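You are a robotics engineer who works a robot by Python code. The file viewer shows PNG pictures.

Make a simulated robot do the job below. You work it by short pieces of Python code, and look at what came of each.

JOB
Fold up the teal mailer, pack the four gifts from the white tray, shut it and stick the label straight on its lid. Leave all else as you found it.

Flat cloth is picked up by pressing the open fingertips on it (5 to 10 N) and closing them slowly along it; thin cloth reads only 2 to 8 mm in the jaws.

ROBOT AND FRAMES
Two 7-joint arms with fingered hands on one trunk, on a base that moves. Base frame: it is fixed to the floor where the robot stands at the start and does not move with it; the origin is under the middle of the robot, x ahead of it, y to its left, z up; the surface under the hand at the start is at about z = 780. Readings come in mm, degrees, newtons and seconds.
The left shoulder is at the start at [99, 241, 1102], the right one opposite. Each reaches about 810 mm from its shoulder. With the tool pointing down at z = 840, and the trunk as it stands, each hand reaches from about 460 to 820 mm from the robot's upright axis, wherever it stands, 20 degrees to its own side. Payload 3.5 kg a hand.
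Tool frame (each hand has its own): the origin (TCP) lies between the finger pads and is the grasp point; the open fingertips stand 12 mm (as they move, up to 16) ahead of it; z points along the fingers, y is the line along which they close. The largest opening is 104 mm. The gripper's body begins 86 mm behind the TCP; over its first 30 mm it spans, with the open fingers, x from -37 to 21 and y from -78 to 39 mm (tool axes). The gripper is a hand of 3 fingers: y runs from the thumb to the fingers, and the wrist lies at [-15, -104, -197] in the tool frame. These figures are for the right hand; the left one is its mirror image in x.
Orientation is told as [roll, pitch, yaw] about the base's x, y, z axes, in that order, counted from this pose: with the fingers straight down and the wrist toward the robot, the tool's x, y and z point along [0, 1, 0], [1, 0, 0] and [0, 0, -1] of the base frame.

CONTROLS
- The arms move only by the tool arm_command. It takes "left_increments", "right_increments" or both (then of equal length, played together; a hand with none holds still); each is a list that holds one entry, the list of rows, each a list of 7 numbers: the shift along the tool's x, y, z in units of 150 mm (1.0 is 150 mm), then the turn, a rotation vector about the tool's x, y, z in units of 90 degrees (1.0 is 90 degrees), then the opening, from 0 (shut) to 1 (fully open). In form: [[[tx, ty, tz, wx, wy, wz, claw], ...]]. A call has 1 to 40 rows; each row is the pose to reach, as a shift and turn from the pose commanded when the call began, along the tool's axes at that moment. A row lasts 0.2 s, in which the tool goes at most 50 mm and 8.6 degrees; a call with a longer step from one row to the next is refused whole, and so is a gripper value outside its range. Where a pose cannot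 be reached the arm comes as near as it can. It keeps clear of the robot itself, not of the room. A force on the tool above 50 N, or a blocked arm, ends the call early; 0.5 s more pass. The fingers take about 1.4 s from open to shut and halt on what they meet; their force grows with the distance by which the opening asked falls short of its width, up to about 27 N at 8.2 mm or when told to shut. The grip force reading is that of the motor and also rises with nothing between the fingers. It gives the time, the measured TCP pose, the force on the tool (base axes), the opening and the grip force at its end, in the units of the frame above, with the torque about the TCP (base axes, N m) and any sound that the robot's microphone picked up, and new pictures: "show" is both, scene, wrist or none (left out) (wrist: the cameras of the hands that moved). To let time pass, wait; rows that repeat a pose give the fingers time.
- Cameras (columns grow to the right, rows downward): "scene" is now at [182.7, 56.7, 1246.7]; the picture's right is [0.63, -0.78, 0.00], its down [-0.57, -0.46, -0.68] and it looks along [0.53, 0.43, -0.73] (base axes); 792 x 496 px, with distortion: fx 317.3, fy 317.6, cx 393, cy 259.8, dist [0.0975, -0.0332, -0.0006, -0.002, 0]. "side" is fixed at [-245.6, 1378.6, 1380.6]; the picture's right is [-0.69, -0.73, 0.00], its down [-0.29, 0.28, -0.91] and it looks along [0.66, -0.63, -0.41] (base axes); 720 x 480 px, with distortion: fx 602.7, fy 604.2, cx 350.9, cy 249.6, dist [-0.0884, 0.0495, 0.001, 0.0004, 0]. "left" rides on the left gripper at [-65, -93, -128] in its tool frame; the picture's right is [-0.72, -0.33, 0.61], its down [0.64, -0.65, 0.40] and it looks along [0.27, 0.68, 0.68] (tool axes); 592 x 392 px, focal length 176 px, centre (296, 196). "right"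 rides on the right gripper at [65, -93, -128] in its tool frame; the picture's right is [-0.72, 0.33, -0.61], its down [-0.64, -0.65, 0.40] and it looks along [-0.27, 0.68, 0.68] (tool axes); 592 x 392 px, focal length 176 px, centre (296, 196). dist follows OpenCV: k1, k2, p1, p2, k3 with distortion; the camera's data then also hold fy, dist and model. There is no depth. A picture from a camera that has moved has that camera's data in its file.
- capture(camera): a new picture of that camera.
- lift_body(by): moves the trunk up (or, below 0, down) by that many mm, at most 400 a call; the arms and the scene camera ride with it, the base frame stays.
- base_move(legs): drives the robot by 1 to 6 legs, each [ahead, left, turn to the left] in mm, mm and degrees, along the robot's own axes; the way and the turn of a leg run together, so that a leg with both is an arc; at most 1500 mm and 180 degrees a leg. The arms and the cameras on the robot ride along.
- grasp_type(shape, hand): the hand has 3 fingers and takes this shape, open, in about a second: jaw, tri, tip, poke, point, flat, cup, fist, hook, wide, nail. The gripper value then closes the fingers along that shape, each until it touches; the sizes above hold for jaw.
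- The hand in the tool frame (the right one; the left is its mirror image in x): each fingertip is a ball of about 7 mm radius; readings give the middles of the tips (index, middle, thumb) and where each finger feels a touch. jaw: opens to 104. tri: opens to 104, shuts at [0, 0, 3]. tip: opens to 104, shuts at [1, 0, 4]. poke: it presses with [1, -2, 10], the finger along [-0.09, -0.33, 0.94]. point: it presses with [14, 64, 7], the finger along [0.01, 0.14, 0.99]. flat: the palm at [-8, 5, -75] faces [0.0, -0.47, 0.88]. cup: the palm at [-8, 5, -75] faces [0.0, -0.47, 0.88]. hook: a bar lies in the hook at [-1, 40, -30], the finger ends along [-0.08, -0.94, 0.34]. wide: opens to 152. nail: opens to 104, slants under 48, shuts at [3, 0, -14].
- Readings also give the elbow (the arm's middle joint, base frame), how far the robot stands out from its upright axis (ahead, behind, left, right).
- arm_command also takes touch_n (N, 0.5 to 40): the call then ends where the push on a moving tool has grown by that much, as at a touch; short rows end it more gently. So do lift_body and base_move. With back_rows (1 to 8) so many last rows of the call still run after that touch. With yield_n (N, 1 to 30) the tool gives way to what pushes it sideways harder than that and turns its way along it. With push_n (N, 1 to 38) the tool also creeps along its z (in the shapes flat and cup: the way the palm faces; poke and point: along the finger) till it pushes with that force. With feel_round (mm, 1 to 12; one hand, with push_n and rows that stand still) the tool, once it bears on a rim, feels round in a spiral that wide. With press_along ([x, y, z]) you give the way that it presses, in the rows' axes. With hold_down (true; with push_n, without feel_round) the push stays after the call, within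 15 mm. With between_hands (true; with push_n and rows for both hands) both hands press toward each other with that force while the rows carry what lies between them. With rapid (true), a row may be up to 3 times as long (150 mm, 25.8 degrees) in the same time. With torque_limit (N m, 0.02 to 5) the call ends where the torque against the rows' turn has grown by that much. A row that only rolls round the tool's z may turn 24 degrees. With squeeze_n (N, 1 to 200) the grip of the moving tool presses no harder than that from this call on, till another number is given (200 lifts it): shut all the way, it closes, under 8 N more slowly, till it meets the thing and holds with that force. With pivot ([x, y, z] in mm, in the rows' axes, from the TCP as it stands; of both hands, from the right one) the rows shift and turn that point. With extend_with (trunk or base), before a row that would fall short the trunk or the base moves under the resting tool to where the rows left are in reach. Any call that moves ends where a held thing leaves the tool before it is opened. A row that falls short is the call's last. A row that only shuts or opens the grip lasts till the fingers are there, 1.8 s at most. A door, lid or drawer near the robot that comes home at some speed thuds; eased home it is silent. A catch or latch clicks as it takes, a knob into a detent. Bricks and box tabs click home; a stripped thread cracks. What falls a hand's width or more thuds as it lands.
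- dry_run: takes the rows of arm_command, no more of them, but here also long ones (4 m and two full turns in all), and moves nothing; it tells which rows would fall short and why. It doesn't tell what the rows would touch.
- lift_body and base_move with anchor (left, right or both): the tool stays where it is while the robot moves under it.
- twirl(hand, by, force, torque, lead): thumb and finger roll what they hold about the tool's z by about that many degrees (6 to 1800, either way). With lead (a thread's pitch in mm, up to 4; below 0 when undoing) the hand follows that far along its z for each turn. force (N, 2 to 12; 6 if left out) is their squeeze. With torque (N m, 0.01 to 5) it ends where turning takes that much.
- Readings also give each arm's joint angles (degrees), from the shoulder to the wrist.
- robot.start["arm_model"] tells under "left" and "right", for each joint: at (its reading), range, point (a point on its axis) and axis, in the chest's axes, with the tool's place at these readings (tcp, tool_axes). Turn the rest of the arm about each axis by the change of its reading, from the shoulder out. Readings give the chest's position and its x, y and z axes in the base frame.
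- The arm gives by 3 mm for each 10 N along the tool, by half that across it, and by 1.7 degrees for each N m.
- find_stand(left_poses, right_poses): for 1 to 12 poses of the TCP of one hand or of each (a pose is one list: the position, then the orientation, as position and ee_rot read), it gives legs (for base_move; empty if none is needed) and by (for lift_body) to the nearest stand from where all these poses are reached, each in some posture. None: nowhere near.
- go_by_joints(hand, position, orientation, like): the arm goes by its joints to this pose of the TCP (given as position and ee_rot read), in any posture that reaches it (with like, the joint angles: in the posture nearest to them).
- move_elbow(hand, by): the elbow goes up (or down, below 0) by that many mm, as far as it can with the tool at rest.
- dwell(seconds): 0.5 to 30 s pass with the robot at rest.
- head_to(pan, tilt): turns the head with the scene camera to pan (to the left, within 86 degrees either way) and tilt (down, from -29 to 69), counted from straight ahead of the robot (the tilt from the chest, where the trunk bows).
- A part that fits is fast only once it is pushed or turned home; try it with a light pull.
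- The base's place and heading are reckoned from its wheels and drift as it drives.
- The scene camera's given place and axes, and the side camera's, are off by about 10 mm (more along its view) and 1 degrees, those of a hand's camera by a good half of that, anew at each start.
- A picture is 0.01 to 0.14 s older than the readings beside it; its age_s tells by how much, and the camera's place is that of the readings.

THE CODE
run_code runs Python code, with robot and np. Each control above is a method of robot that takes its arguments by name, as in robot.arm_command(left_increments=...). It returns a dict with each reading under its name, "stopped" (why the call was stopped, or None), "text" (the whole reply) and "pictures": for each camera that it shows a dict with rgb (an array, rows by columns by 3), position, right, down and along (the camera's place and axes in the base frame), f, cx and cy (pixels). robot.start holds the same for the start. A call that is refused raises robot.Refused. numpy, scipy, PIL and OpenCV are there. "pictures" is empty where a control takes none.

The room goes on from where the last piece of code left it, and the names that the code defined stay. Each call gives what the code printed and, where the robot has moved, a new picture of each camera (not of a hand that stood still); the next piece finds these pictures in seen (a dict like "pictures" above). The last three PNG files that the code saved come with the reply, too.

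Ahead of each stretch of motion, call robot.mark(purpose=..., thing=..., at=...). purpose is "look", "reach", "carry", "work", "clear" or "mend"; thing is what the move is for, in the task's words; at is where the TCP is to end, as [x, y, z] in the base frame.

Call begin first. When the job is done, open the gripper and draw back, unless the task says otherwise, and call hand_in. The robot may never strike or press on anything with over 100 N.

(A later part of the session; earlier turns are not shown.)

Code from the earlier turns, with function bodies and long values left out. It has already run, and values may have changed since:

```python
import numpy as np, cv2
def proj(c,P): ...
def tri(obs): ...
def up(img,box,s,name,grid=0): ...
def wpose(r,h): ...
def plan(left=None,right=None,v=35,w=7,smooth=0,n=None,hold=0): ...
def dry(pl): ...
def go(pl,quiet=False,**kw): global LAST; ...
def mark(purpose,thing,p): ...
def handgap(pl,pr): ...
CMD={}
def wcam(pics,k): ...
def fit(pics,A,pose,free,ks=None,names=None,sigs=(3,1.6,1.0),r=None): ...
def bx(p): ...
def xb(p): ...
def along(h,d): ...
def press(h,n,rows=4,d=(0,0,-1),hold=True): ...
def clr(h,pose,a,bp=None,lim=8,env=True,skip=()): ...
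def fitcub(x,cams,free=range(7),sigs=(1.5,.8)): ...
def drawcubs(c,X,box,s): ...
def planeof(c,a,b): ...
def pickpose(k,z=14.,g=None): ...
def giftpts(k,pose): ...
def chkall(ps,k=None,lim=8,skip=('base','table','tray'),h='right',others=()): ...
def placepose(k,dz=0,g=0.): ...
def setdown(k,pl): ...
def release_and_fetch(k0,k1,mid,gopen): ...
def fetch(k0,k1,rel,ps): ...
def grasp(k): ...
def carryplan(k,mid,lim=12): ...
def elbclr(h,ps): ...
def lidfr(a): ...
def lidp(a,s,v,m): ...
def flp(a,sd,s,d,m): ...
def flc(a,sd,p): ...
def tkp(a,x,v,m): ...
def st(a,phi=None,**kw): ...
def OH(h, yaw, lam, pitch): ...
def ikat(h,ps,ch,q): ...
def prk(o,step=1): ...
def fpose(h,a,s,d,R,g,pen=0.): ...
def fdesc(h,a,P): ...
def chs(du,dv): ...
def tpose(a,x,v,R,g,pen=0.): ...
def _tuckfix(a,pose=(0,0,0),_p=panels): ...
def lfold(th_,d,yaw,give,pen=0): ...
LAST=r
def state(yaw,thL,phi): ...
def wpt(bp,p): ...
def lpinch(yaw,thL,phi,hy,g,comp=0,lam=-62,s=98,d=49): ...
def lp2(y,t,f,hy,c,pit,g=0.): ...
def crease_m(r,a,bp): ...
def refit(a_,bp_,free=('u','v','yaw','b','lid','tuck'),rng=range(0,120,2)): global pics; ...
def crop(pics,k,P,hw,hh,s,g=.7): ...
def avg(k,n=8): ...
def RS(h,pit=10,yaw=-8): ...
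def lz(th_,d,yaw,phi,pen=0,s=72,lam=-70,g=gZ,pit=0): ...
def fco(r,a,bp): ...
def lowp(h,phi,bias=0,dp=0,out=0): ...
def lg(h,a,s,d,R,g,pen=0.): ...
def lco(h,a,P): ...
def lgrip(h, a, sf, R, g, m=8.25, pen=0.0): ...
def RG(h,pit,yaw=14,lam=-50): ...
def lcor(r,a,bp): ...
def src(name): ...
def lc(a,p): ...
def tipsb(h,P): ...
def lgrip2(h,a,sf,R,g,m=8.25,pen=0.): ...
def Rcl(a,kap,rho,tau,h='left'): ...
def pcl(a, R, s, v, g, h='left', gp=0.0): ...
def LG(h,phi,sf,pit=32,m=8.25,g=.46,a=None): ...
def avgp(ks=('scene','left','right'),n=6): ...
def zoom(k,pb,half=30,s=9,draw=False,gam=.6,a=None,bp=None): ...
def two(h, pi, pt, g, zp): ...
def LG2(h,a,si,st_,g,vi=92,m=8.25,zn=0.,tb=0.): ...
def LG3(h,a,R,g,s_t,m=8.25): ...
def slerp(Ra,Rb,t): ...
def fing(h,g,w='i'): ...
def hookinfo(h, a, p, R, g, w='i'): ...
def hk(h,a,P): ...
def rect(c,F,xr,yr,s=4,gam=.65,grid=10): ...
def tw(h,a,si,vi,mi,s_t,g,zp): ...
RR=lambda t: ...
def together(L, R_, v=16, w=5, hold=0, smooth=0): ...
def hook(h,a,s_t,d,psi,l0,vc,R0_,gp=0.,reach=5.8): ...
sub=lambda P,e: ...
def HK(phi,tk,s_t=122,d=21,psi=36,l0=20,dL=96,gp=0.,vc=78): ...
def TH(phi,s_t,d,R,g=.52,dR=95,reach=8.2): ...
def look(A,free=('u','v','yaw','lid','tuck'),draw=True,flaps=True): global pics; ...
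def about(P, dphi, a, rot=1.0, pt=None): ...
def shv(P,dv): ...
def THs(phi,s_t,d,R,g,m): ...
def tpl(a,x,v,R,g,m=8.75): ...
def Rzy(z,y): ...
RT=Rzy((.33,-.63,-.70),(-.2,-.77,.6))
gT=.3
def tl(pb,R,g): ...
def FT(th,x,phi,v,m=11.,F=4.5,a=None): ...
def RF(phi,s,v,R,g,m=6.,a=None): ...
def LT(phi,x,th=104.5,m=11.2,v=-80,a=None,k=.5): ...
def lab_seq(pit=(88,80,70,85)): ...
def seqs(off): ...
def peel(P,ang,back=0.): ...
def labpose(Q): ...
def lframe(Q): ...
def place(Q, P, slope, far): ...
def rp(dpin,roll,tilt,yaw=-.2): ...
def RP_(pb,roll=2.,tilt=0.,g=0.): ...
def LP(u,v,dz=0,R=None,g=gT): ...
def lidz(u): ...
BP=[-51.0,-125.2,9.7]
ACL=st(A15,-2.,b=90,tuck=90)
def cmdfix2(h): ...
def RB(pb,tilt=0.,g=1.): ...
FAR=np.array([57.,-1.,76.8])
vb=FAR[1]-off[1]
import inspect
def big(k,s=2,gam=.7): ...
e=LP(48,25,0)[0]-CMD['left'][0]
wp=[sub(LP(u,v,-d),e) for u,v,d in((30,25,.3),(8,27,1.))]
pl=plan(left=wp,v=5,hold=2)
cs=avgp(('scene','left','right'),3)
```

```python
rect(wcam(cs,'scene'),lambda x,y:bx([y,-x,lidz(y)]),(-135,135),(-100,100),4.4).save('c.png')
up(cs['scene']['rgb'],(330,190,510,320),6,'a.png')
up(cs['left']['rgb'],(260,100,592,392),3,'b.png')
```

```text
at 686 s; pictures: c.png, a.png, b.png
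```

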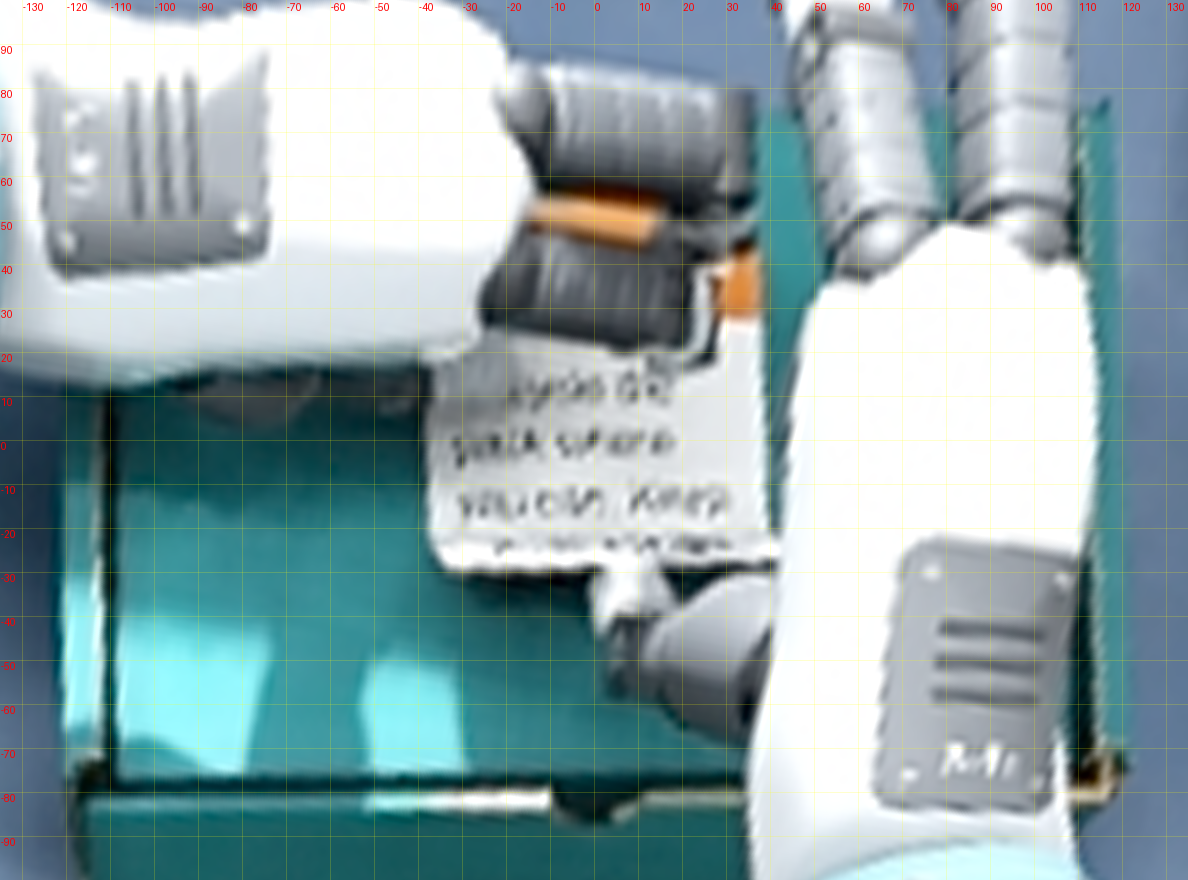

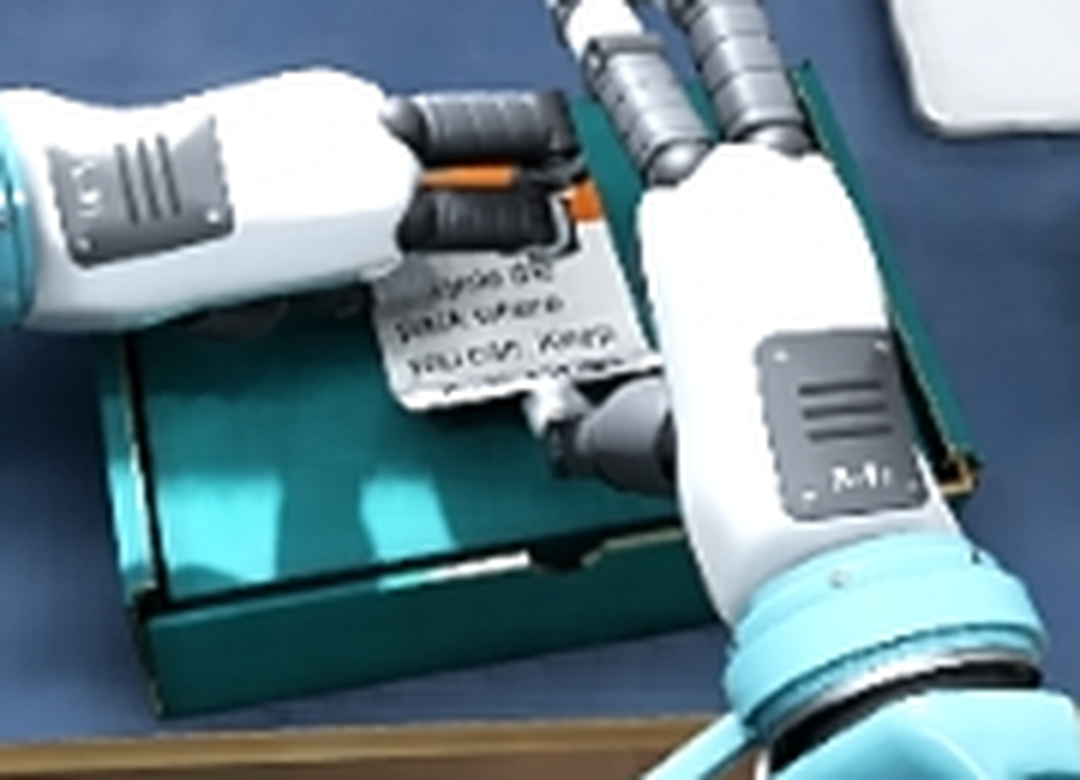

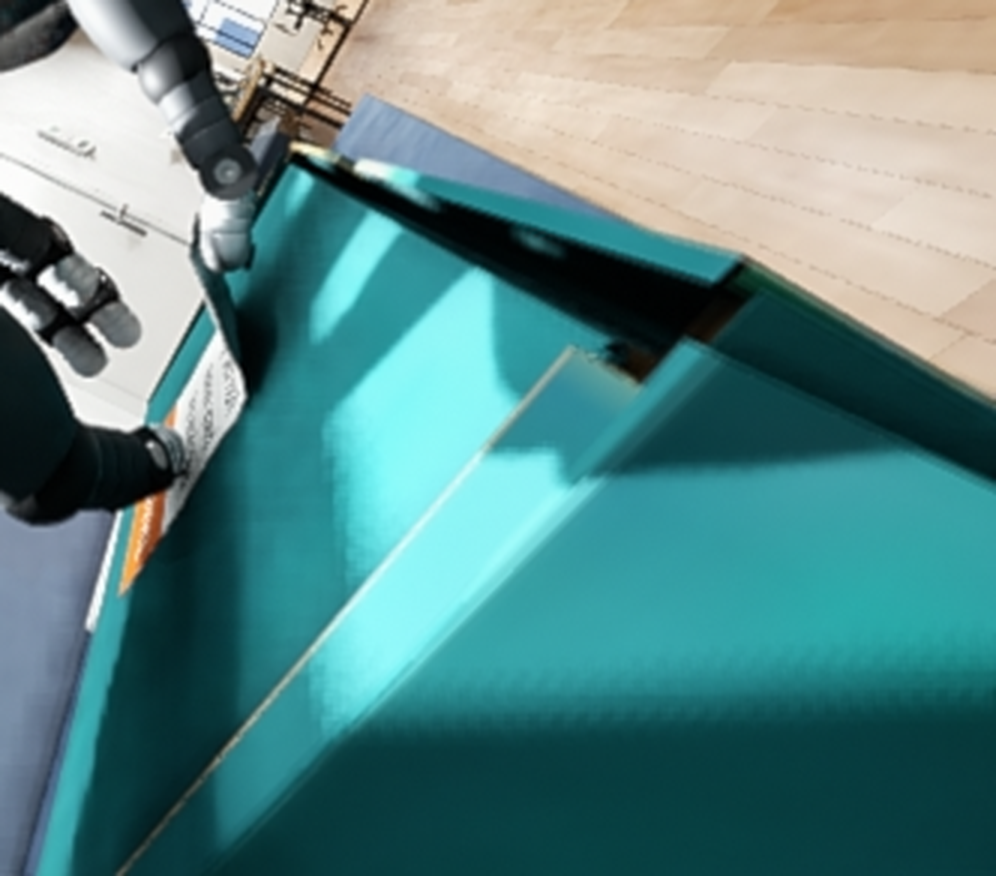

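```python
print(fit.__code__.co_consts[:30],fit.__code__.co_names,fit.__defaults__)
Rr=[RB([FAR[0]-98,vb,FAR[2]+15],28),RB([FAR[0]-99.5,vb,FAR[2]+13],40),RB([FAR[0]-106,vb,FAR[2]+13.5],41),RB([FAR[0]-112,vb,FAR[2]+14],42)]
for u,v in((8,27),(3,27),(-2,27),(-2,32),(-2,36),(3,34)):
    print(u,v,[handgap(LP(u,v),P)[0] for P in [CMD['right']]+Rr])
for P in Rr: print(np.round(P[0],1),[np.round(xb(t),1) for t in tipsb('right',P)],clr('right',P,ACL,lim=10))
```

```text
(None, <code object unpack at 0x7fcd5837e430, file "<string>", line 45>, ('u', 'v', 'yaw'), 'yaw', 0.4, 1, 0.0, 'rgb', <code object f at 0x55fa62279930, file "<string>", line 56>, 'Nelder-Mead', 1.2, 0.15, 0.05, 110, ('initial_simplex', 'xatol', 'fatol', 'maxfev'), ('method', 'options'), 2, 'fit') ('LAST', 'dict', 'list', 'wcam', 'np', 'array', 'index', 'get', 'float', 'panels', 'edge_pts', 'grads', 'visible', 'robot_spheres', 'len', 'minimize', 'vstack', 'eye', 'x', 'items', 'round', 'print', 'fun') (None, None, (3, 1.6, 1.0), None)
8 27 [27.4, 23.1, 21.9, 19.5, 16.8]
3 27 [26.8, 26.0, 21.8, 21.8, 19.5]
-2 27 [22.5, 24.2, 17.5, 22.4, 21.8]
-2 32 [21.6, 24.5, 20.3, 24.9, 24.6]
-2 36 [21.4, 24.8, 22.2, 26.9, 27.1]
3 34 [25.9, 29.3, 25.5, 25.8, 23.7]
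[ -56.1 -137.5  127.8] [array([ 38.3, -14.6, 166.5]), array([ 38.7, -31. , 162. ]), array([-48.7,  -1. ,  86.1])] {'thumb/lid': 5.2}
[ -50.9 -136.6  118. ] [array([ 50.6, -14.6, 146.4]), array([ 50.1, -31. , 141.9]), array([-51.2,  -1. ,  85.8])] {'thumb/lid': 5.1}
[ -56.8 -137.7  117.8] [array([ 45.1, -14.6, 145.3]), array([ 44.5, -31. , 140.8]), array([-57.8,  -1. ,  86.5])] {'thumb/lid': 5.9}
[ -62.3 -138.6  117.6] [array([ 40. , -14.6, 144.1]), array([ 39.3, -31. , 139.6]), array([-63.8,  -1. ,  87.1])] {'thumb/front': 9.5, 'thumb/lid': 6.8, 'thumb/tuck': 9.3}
at 686 s; pictures: none, as the robot has not moved
```

```python
o=fit(cs,ACL,BP,['u','v','yaw'],ks=['scene','right']);print(o)
o2=fit(cs,ACL,BP,['u','v','yaw'],ks=['scene']);print(o2)
```

```text
fit {'f': 88.3, 'efL': 90.0, 'dR': 85.5, 'b': 90.0, 'lid': 92.0, 'efR': 91.0, 'ebR': 91.0, 'ebL': 90.0, 'dL': 87.0, 'oR': 90.0, 'iR': 180.0, 'oL': 90.0, 'iL': 180.0, 'tuck': 90.0} [-55.21, -126.3, 9.68] 442
({'f': 88.3, 'efL': 90.0, 'dR': 85.5, 'b': 90.0, 'lid': 92.0, 'efR': 91.0, 'ebR': 91.0, 'ebL': 90.0, 'dL': 87.0, 'oR': 90.0, 'iR': 180.0, 'oL': 90.0, 'iL': 180.0, 'tuck': 90.0}, [-55.21, -126.3, 9.68])
fit {'f': 88.3, 'efL': 90.0, 'dR': 85.5, 'b': 90.0, 'lid': 92.0, 'efR': 91.0, 'ebR': 91.0, 'ebL': 90.0, 'dL': 87.0, 'oR': 90.0, 'iR': 180.0, 'oL': 90.0, 'iL': 180.0, 'tuck': 90.0} [-53.41, -120.01, 9.85] 243
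({'f': 88.3, 'efL': 90.0, 'dR': 85.5, 'b': 90.0, 'lid': 92.0, 'efR': 91.0, 'ebR': 91.0, 'ebL': 90.0, 'dL': 87.0, 'oR': 90.0, 'iR': 180.0, 'oL': 90.0, 'iL': 180.0, 'tuck': 90.0}, [-53.41, -120.01, 9.85])
at 686 s; pictures: none, as the robot has not moved
```

```python
BP=[-54.5,-126.0,9.8]
cur=xb(tipsb('left',CMD['left'])[2]);print(cur)
P=(CMD['left'][0]+bx([0,28,0])-bx([cur[0],cur[1],0])+np.array([0,0,.3]),CMD['left'][1],gT)
pl=plan(left=[P],v=5)
mark('work','label on the lid',P[0])
r=go(pl,push_n=3,press_along=along('left',(0,0,-1)),hold_down=True)
cmdfix2('left')
r=press('left',10,rows=5)
cmdfix2('left')
print([np.round(xb(t),1) for t in tipsb('left',wpose(LAST,'left')[:2]+(gT,))])
Rr=[RB([FAR[0]-96,vb,FAR[2]+16.5],28),RB([FAR[0]-98,vb,FAR[2]+14],40)]
pl=plan(right=Rr,v=4,w=3.5)
d=dry(pl)
mark('work','label (peel it off the thumb)',Rr[-1][0])
r=go(pl,touch_n=6)
print(LAST['right_ft_force'],LAST.get('right_touch'),LAST['right_fingertips'])
cs=avgp(('scene','left','right'),3)
up(cs['left']['rgb'],(250,110,410,310),6,'a.png')
up(cs['right']['rgb'],(150,170,340,340),6,'b.png')
rect(wcam(cs,'scene'),lambda x,y:bx([y,-x,lidz(y)]),(-135,135),(-100,100),4.4).save('c.png')
```

```text
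[13.07243865 26.89631991 83.95393813]
t 687.9 stopped: None | left joints allow a turn about the tool's z of: [250.0, -70.0]
  left p [ -60.9 -115.1  104. ] err [0. 0. 0.] 0.0 F [1.3 1.4 3.1] M [ 0.06 -0.06  0.01] w 32.3 0.0 {'left_still pressing with': 3, 'left_touch': [None, None, [-2.9, -29.4, 11.7]]}
     tips [[-66.0, -136.7, 113.0], [-51.0, -132.6, 119.8], [-57.5, -96.1, 87.5]] q [71, 41, -94, 105, 32, 5, 8] elb [-244.  323.  271.]
cmd left [ -62.2 -115.6  101.8] was [ -60.9 -115.1  104. ] meas [ -60.9 -115.1  104. ]
t 689.5 stopped: None | left joints allow a turn about the tool's z of: [250.0, -70.0]
  left p [ -62.2 -114.7   99.6] err [0. 0. 0.] 0.0 F [-0.5  4.6 10.9] M [ 0.21 -0.07  0.02] w 29.7 0.2 {'left_mean force': [-0.25, 2.49, 6.77], 'left_still pressing with': 10, 'left_touch': [None, None, [-1.9, -22.4, 11.5]]}
     tips [[-67.3, -136.4, 108.6], [-52.4, -132.2, 115.4], [-58.7, -99.3, 85.1]] q [70, 41, -94, 105, 31, 5, 7] elb [-245.  323.  268.]
cmd left [ -62.1 -115.6   94.8] was [ -62.2 -114.7   99.6] meas [ -62.2 -114.7   99.6]
[array([-14.6,  -7.9, 108.6]), array([  1.2,  -7.2, 114.8]), array([-0.2, 29. , 83.8])]
DRY 9 rows: every row is in reach
right fingertips at the last pose, as now bent (base frame): [[595.0, 246.0, 925.0], [600.0, 230.0, 920.0], [493.0, 232.0, 866.0]]
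t 691.9 stopped: None | right joints allow a turn about the tool's z of: [30.0, 0.0]
  right p [ -54.5 -139.   117. ] err [-1.6 -1.8 -2. ] 0.6 F [0.2 0.2 1.1] M [0.04 0.04 0.  ] w 102.1 0.1 
     tips [[-3.7, -133.3, 144.8], [-0.3, -149.6, 140.5], [-106.2, -137.2, 85.6]] q [18, 15, -43, 128, 159, 66, -128] elb [-397. -400.  100.]
[0.2, 0.2, 1.1] None [[6.2, 57.8, 2.9], [-10.9, 58.9, 3.9], [0.2, -60.5, 1.7]]
at 692 s; pictures: scene, right, left, side, a.png, b.png, c.png
```

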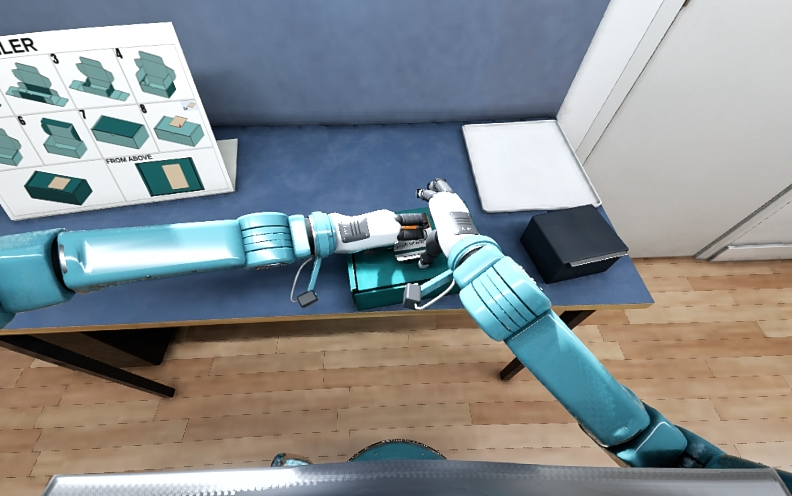

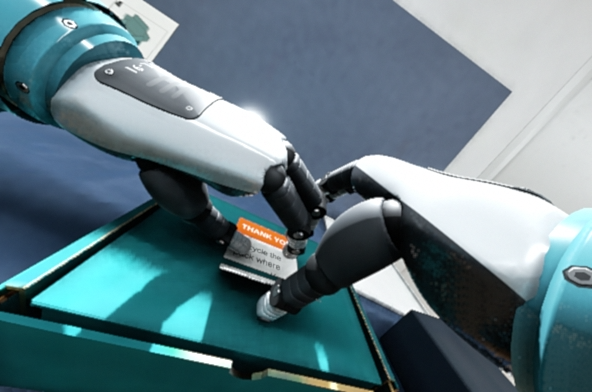

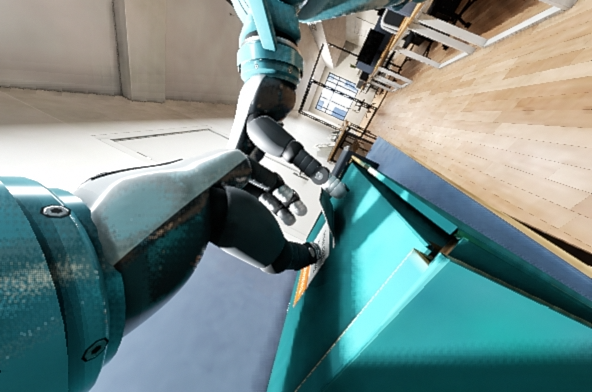

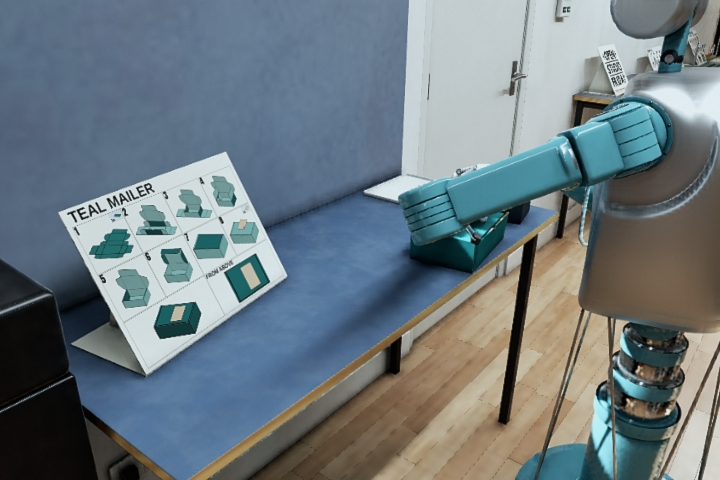

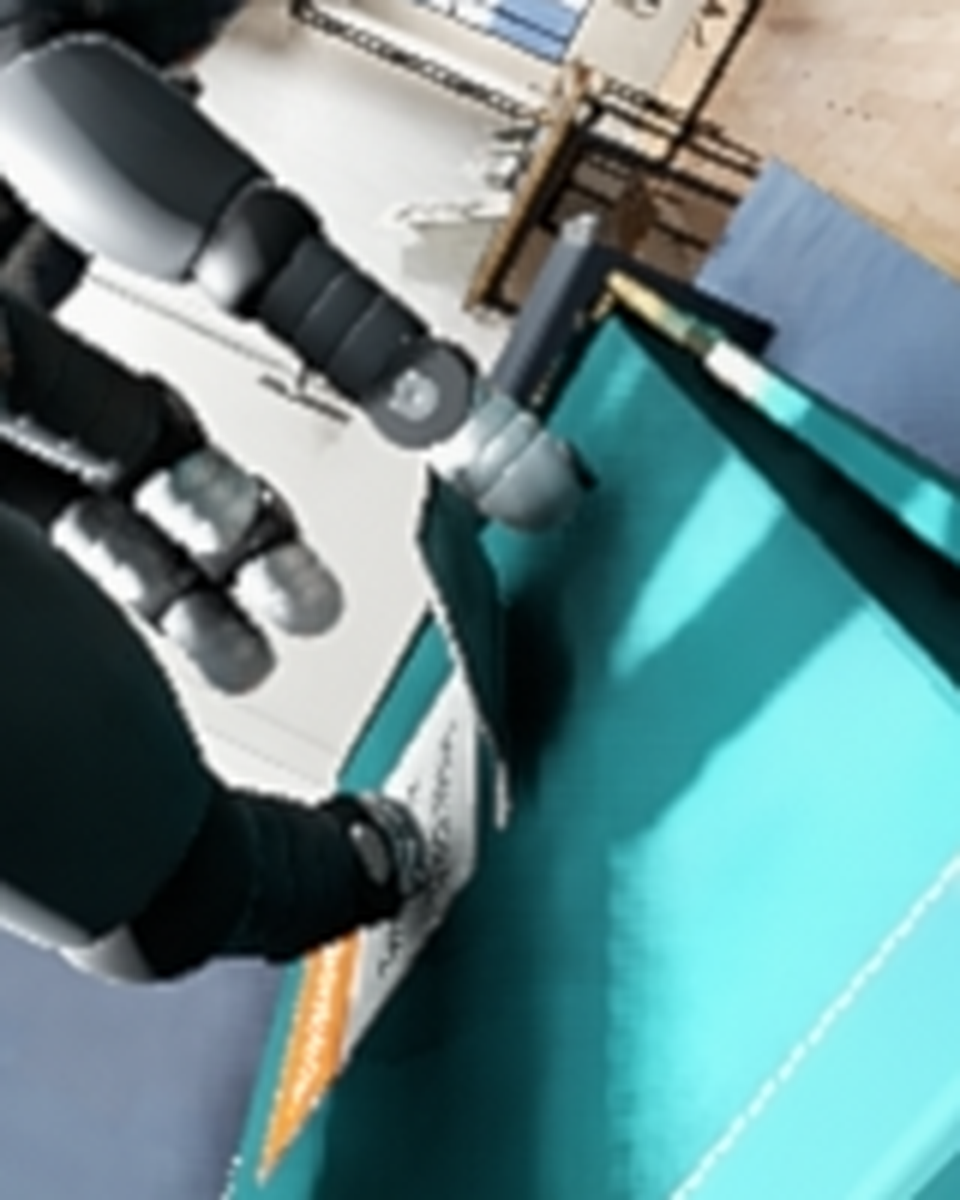

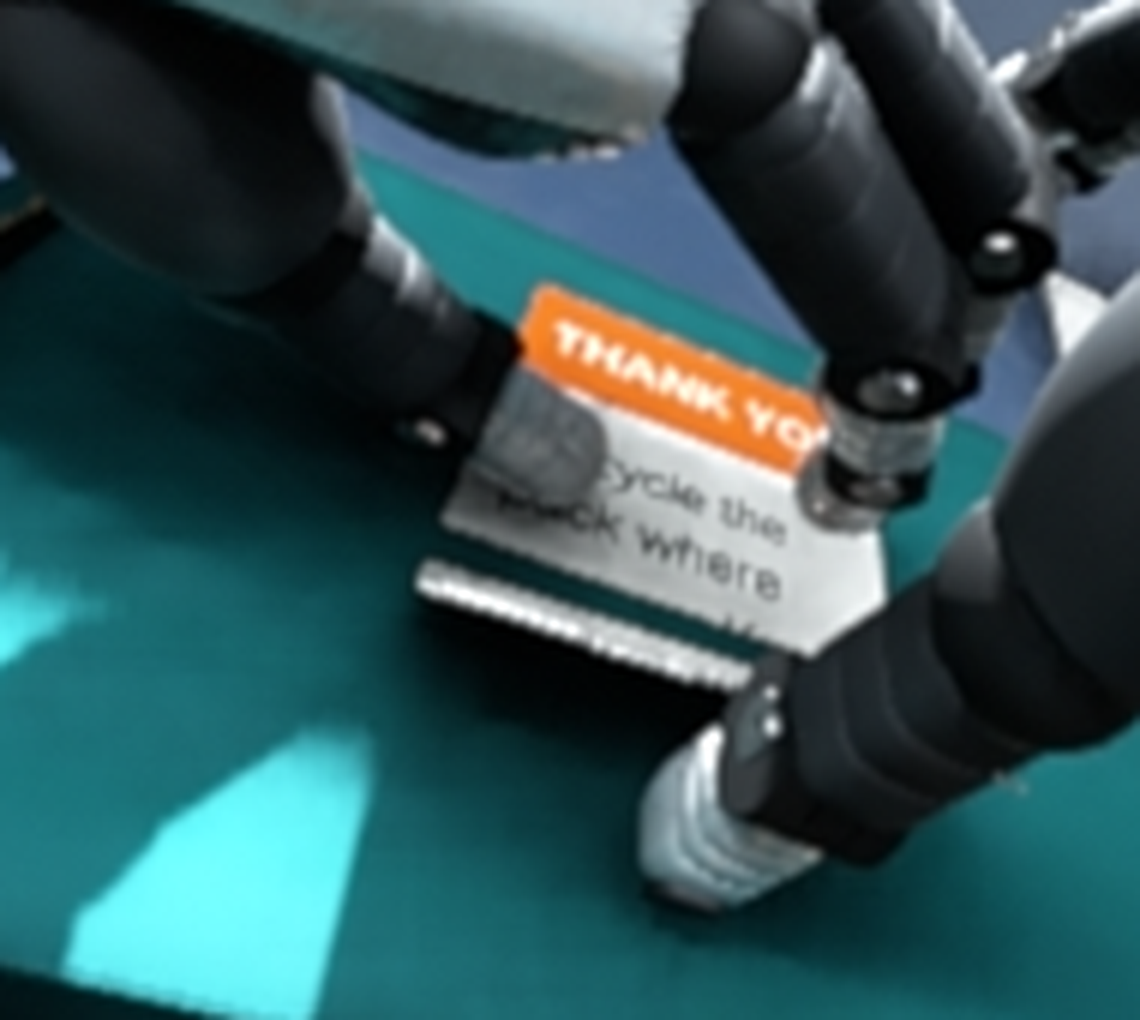

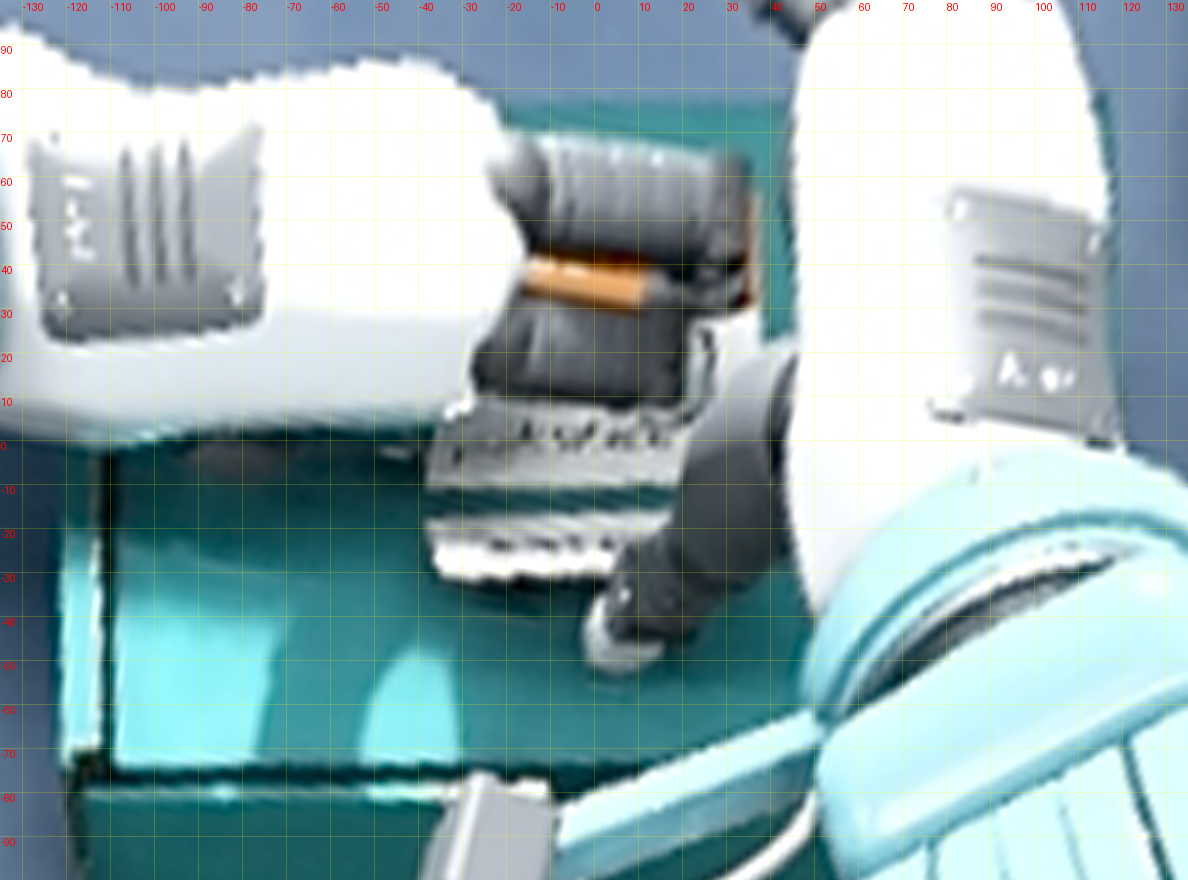

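```python
print([l for l in LAST['text'].split('\n') if 'sound' in l or 'heard' in l or 'touch' in l])
cs=avgp(('scene','left','right'),6)
cL,cR,cS=wcam(cs,'left'),wcam(cs,'right'),wcam(cs,'scene')
try:
    p=tri([(cL,(320,200)),(cR,(219.7,269.5))]);print(p)
    print(xb(p[0] if isinstance(p,tuple) else p))
except Exception as ex: print(ex)
up(cs['left']['rgb'],(295,165,365,275),11,'a.png')
up(cs['right']['rgb'],(205,235,305,330),11,'b.png')
rect(cL,lambda x,y:bx([-x,37,y]),(-70,90),(60,125),7).save('c.png')
print(xb(cL['position']),xb(cR['position']),xb(cS['position']))
```

```text
['left_touch: [-, -, [-3.5, -25.2, 11.5]]']
(array([-107.02496619,  -97.72946947,   99.32755695]), [array([ 1.8, -0.7]), array([ 0.7, -2.3])])
[-46.94660371  36.79825227  99.32755695]
[-84.69967768 158.4809594  111.51478251] [-139.32793212   43.2283737   194.82749777] [-321.69602691   94.86801212  532.51527237]
at 692 s; pictures: a.png, b.png, c.png
```

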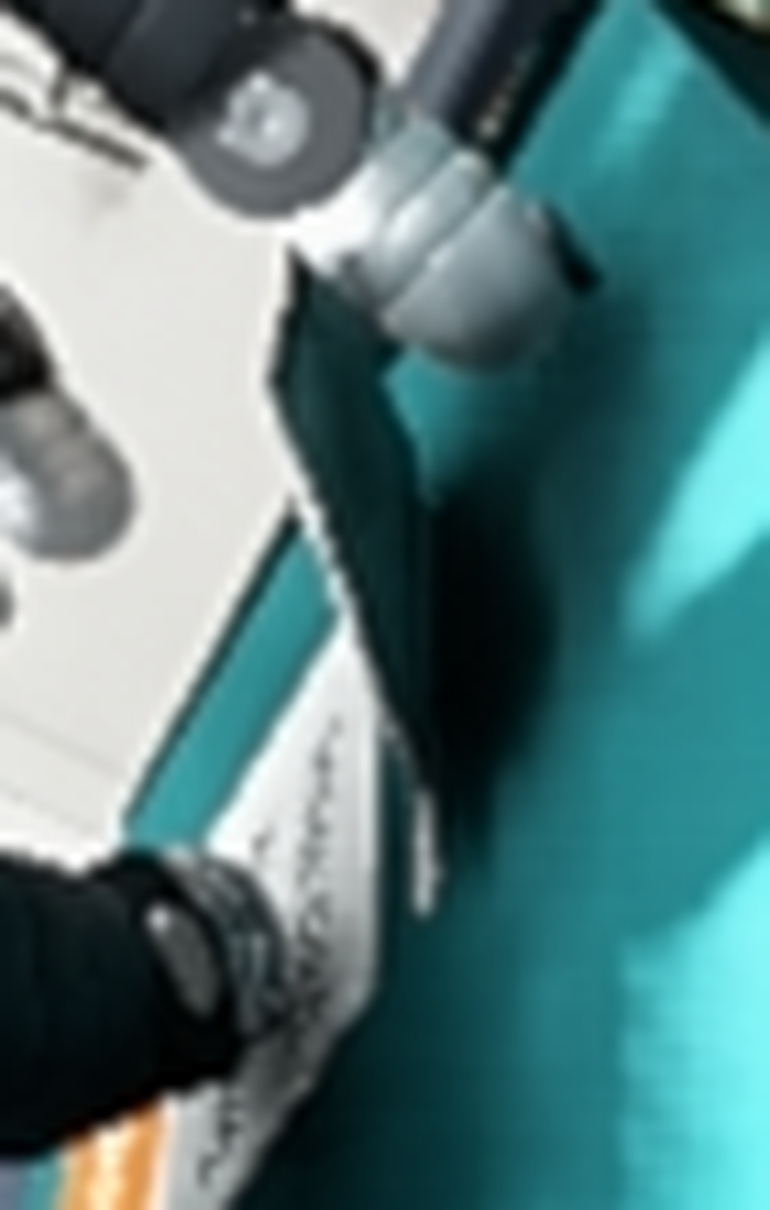

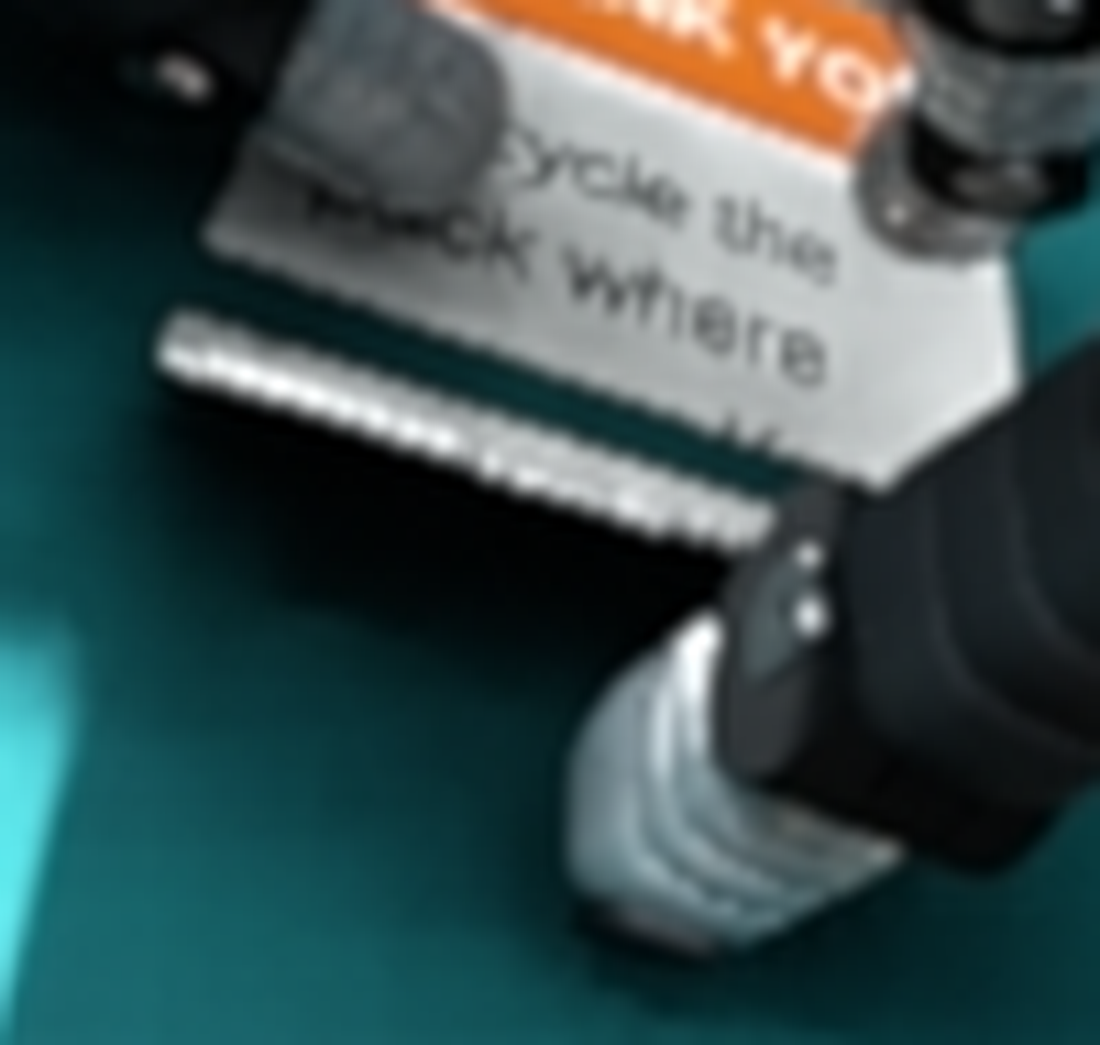

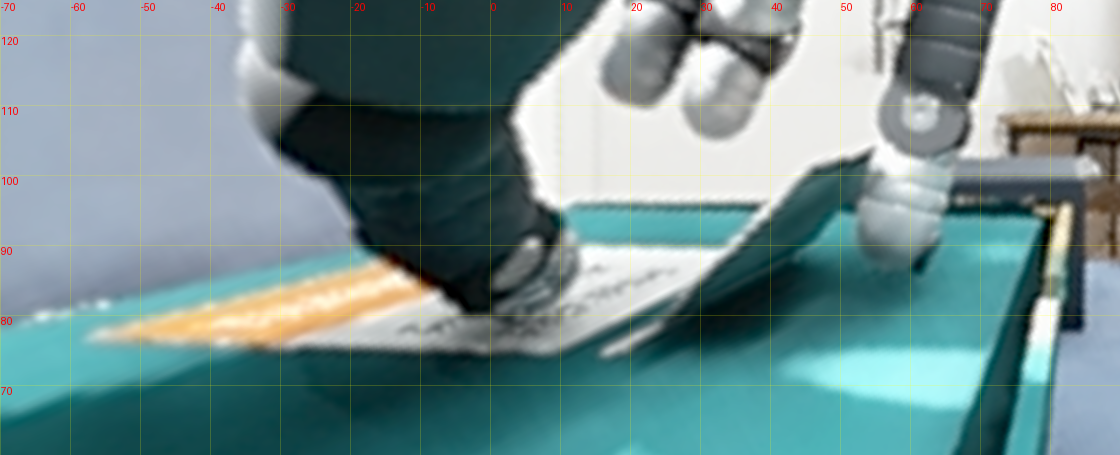

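```python
cmdfix2('right')
P=RB([FAR[0]-112,vb,FAR[2]+16],38)
print(clr('right',P,ACL,lim=10),handgap(CMD['left'],P))
pl=plan(right=[P],v=4,w=3.5)
d=dry(pl)
mark('clear','label',P[0])
r=go(pl,touch_n=4)
print(LAST['right_ft_force'],LAST.get('right_touch'),LAST['right_fingertips'])
cs=avgp(('scene','left','right'),3)
cL,cR,cS=wcam(cs,'left'),wcam(cs,'right'),wcam(cs,'scene')
rect(cL,lambda x,y:bx([-x,37,y]),(-70,90),(60,125),7).save('a.png')
up(cs['right']['rgb'],(150,170,340,340),6,'b.png')
rect(cS,lambda x,y:bx([y,-x,lidz(y)]),(-135,135),(-100,100),4.4).save('c.png')
```

```text
cmd right [ -53.4 -138.9  116.7] was [ -52.9 -137.2  119. ] meas [ -54.5 -139.   117. ]
{'thumb/lid': 8.2} (26.4, 'finger', 'finger')
DRY 5 rows: every row is in reach
right fingertips at the last pose, as now bent (base frame): [[580.0, 243.0, 932.0], [585.0, 228.0, 928.0], [480.0, 230.0, 870.0]]
t 693.6 stopped: None | right joints allow a turn about the tool's z of: [30.0, -10.0]
  right p [ -68.3 -139.5  122.3] err [-0.6  0.2 -0.1] 1.0 F [-0.2 -0.3  0.4] M [ 0.    0.01 -0.03] w 102.1 0.1 
     tips [[-18.2, -134.0, 151.5], [-14.7, -150.2, 147.2], [-119.0, -137.7, 89.4]] q [15, 15, -43, 130, 156, 66, -128] elb [-411. -399.   98.]
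[-0.2, -0.3, 0.4] None [[6.2, 57.8, 2.9], [-10.9, 58.9, 3.9], [0.2, -60.5, 1.7]]
at 694 s; pictures: scene, right, side, a.png, b.png, c.png
```

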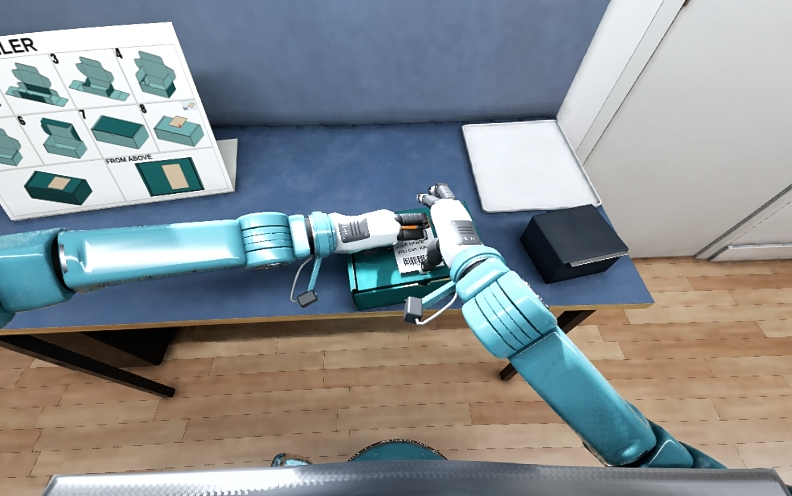

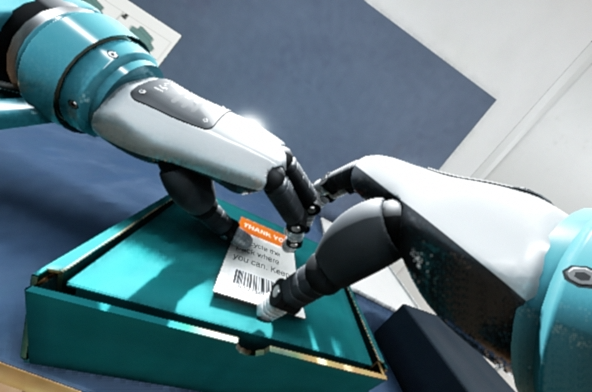

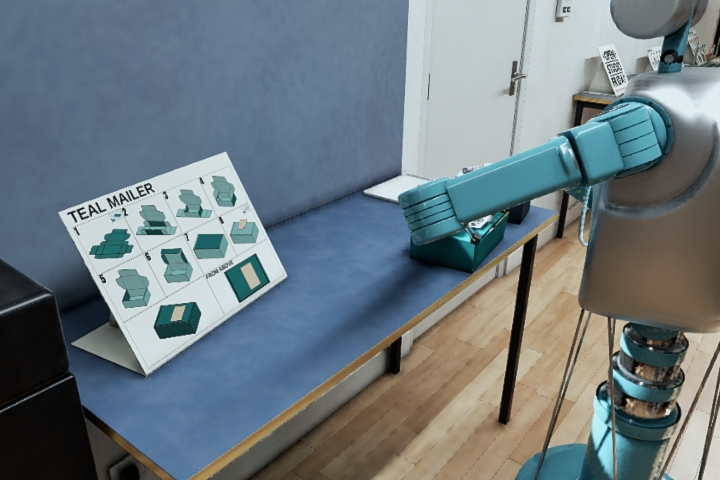

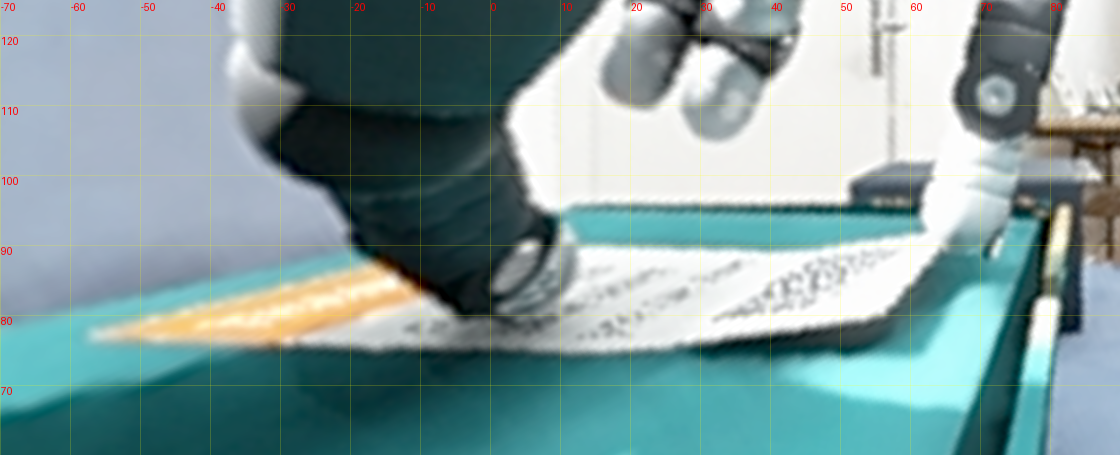

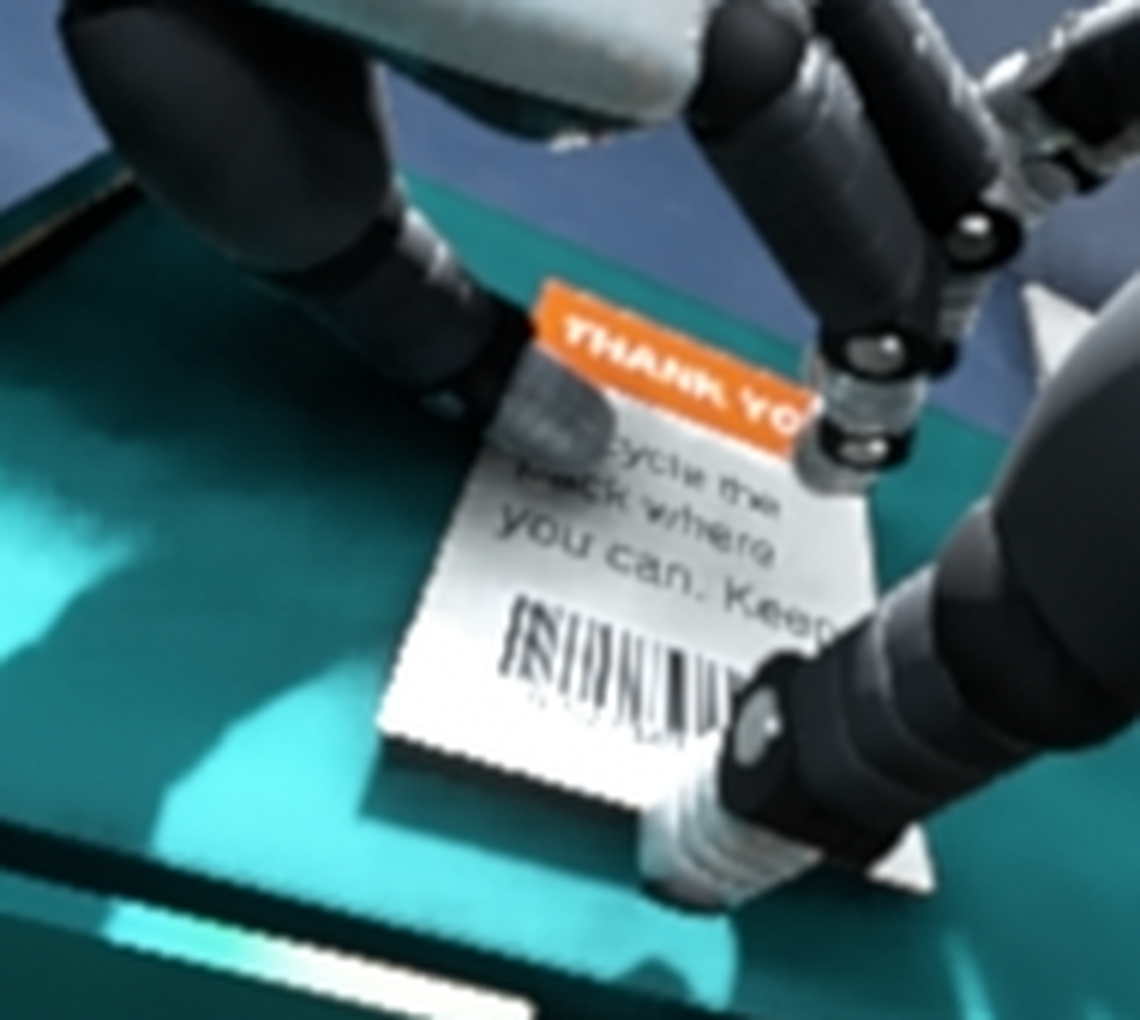

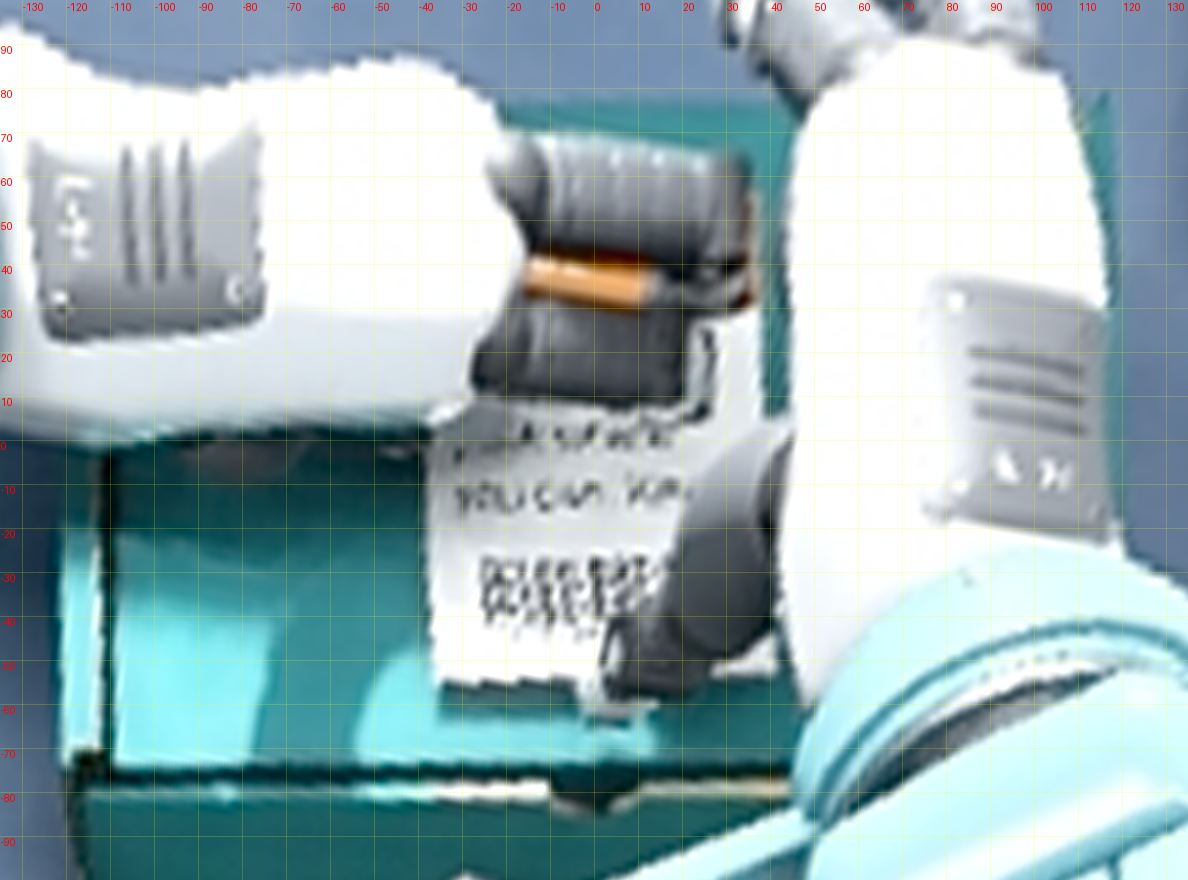

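```python
cmdfix2('right')
WR=[RB([FAR[0]-117,vb-8,FAR[2]+36],35),RB([FAR[0]-120,vb-85,FAR[2]+95],24),RB([FAR[0]-122,vb-165,FAR[2]+125],15)]
plR=plan(right=WR,v=30,w=6,smooth=1)
d=dry(plR)
for P in plR['right']: print(np.round(P[0]),handgap(CMD['left'],P)[0],clr('right',P,ACL,lim=10))
for u,v in((-52,26),(-52,2),(52,2),(52,-22),(-52,-22)):
    P=LP(u,v);print(u,v,handgap(P,WR[-1])[0],clr('left',P,ACL,lim=8))
for u,v,z in((-92,5,90),(-92,5,70),(-88,5,66),(-88,5,60)):
    P=tl(np.array([u,v,z]),RT,gT);print(u,v,z,clr('left',P,ACL,lim=8))
pl=plan(left=[LP(u,v) for u,v in((-52,26),(-52,2),(52,2),(52,-22),(-52,-22))]+[tl(np.array([-92,5,66.]),RT,gT)],v=20);d=dry(pl)
```

```text
cmd right [ -67.7 -139.6  122.4] was [ -67.7 -139.8  122.4] meas [ -68.3 -139.5  122.3]
DRY 9 rows: right hand would fall short: row 6, 7, 8, 9 (row 6: joint 4 at its end (1 is at the shoulder); short by 27.0 mm and 3.0 degrees; the last pose is in reach with the trunk moved by 50.0 mm; with extend_with the robot looks for a place from which the rows are in reach)
right fingertips at the last pose, as now bent (base frame): [[586.0, 74.0, 1073.0], [593.0, 59.0, 1069.0], [518.0, 69.0, 976.0]]
[ -71. -145.  135.] 32.4 {}
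[ -72. -161.  155.] 34.3 {}
[ -71. -182.  172.] 46.4 {}
[ -70. -202.  190.] 64.3 {}
[ -69. -223.  207.] 85.5 {}
[ -68. -247.  219.] 107.8 {}
[ -66. -271.  229.] 131.4 {}
[ -65. -296.  240.] 155.6 {}
[ -64. -307.  245.] 166.5 {}
-52 26 154.5 {'thumb/lid': 1.8}
-52 2 131.5 {'thumb/lid': 1.8}
52 2 165.0 {'thumb/lid': 2.4}
52 -22 146.1 {'thumb/lid': 2.4}
-52 -22 108.8 {'thumb/lid': 1.8}
-92 5 90 {}
-92 5 70 {'thumb/front': 5.2}
-88 5 66 {'thumb/front': 1.4, 'thumb/lid': 7.8, 'thumb/tuck': 7.1}
-88 5 60 {'thumb/front': 1.5, 'thumb/tuck': 7.3}
DRY 19 rows: every row is in reach
left fingertips at the last pose, as now bent (base frame): [[449.0, 189.0, 872.0], [463.0, 194.0, 879.0], [453.0, 228.0, 848.0]]
at 694 s; pictures: scene, side
```

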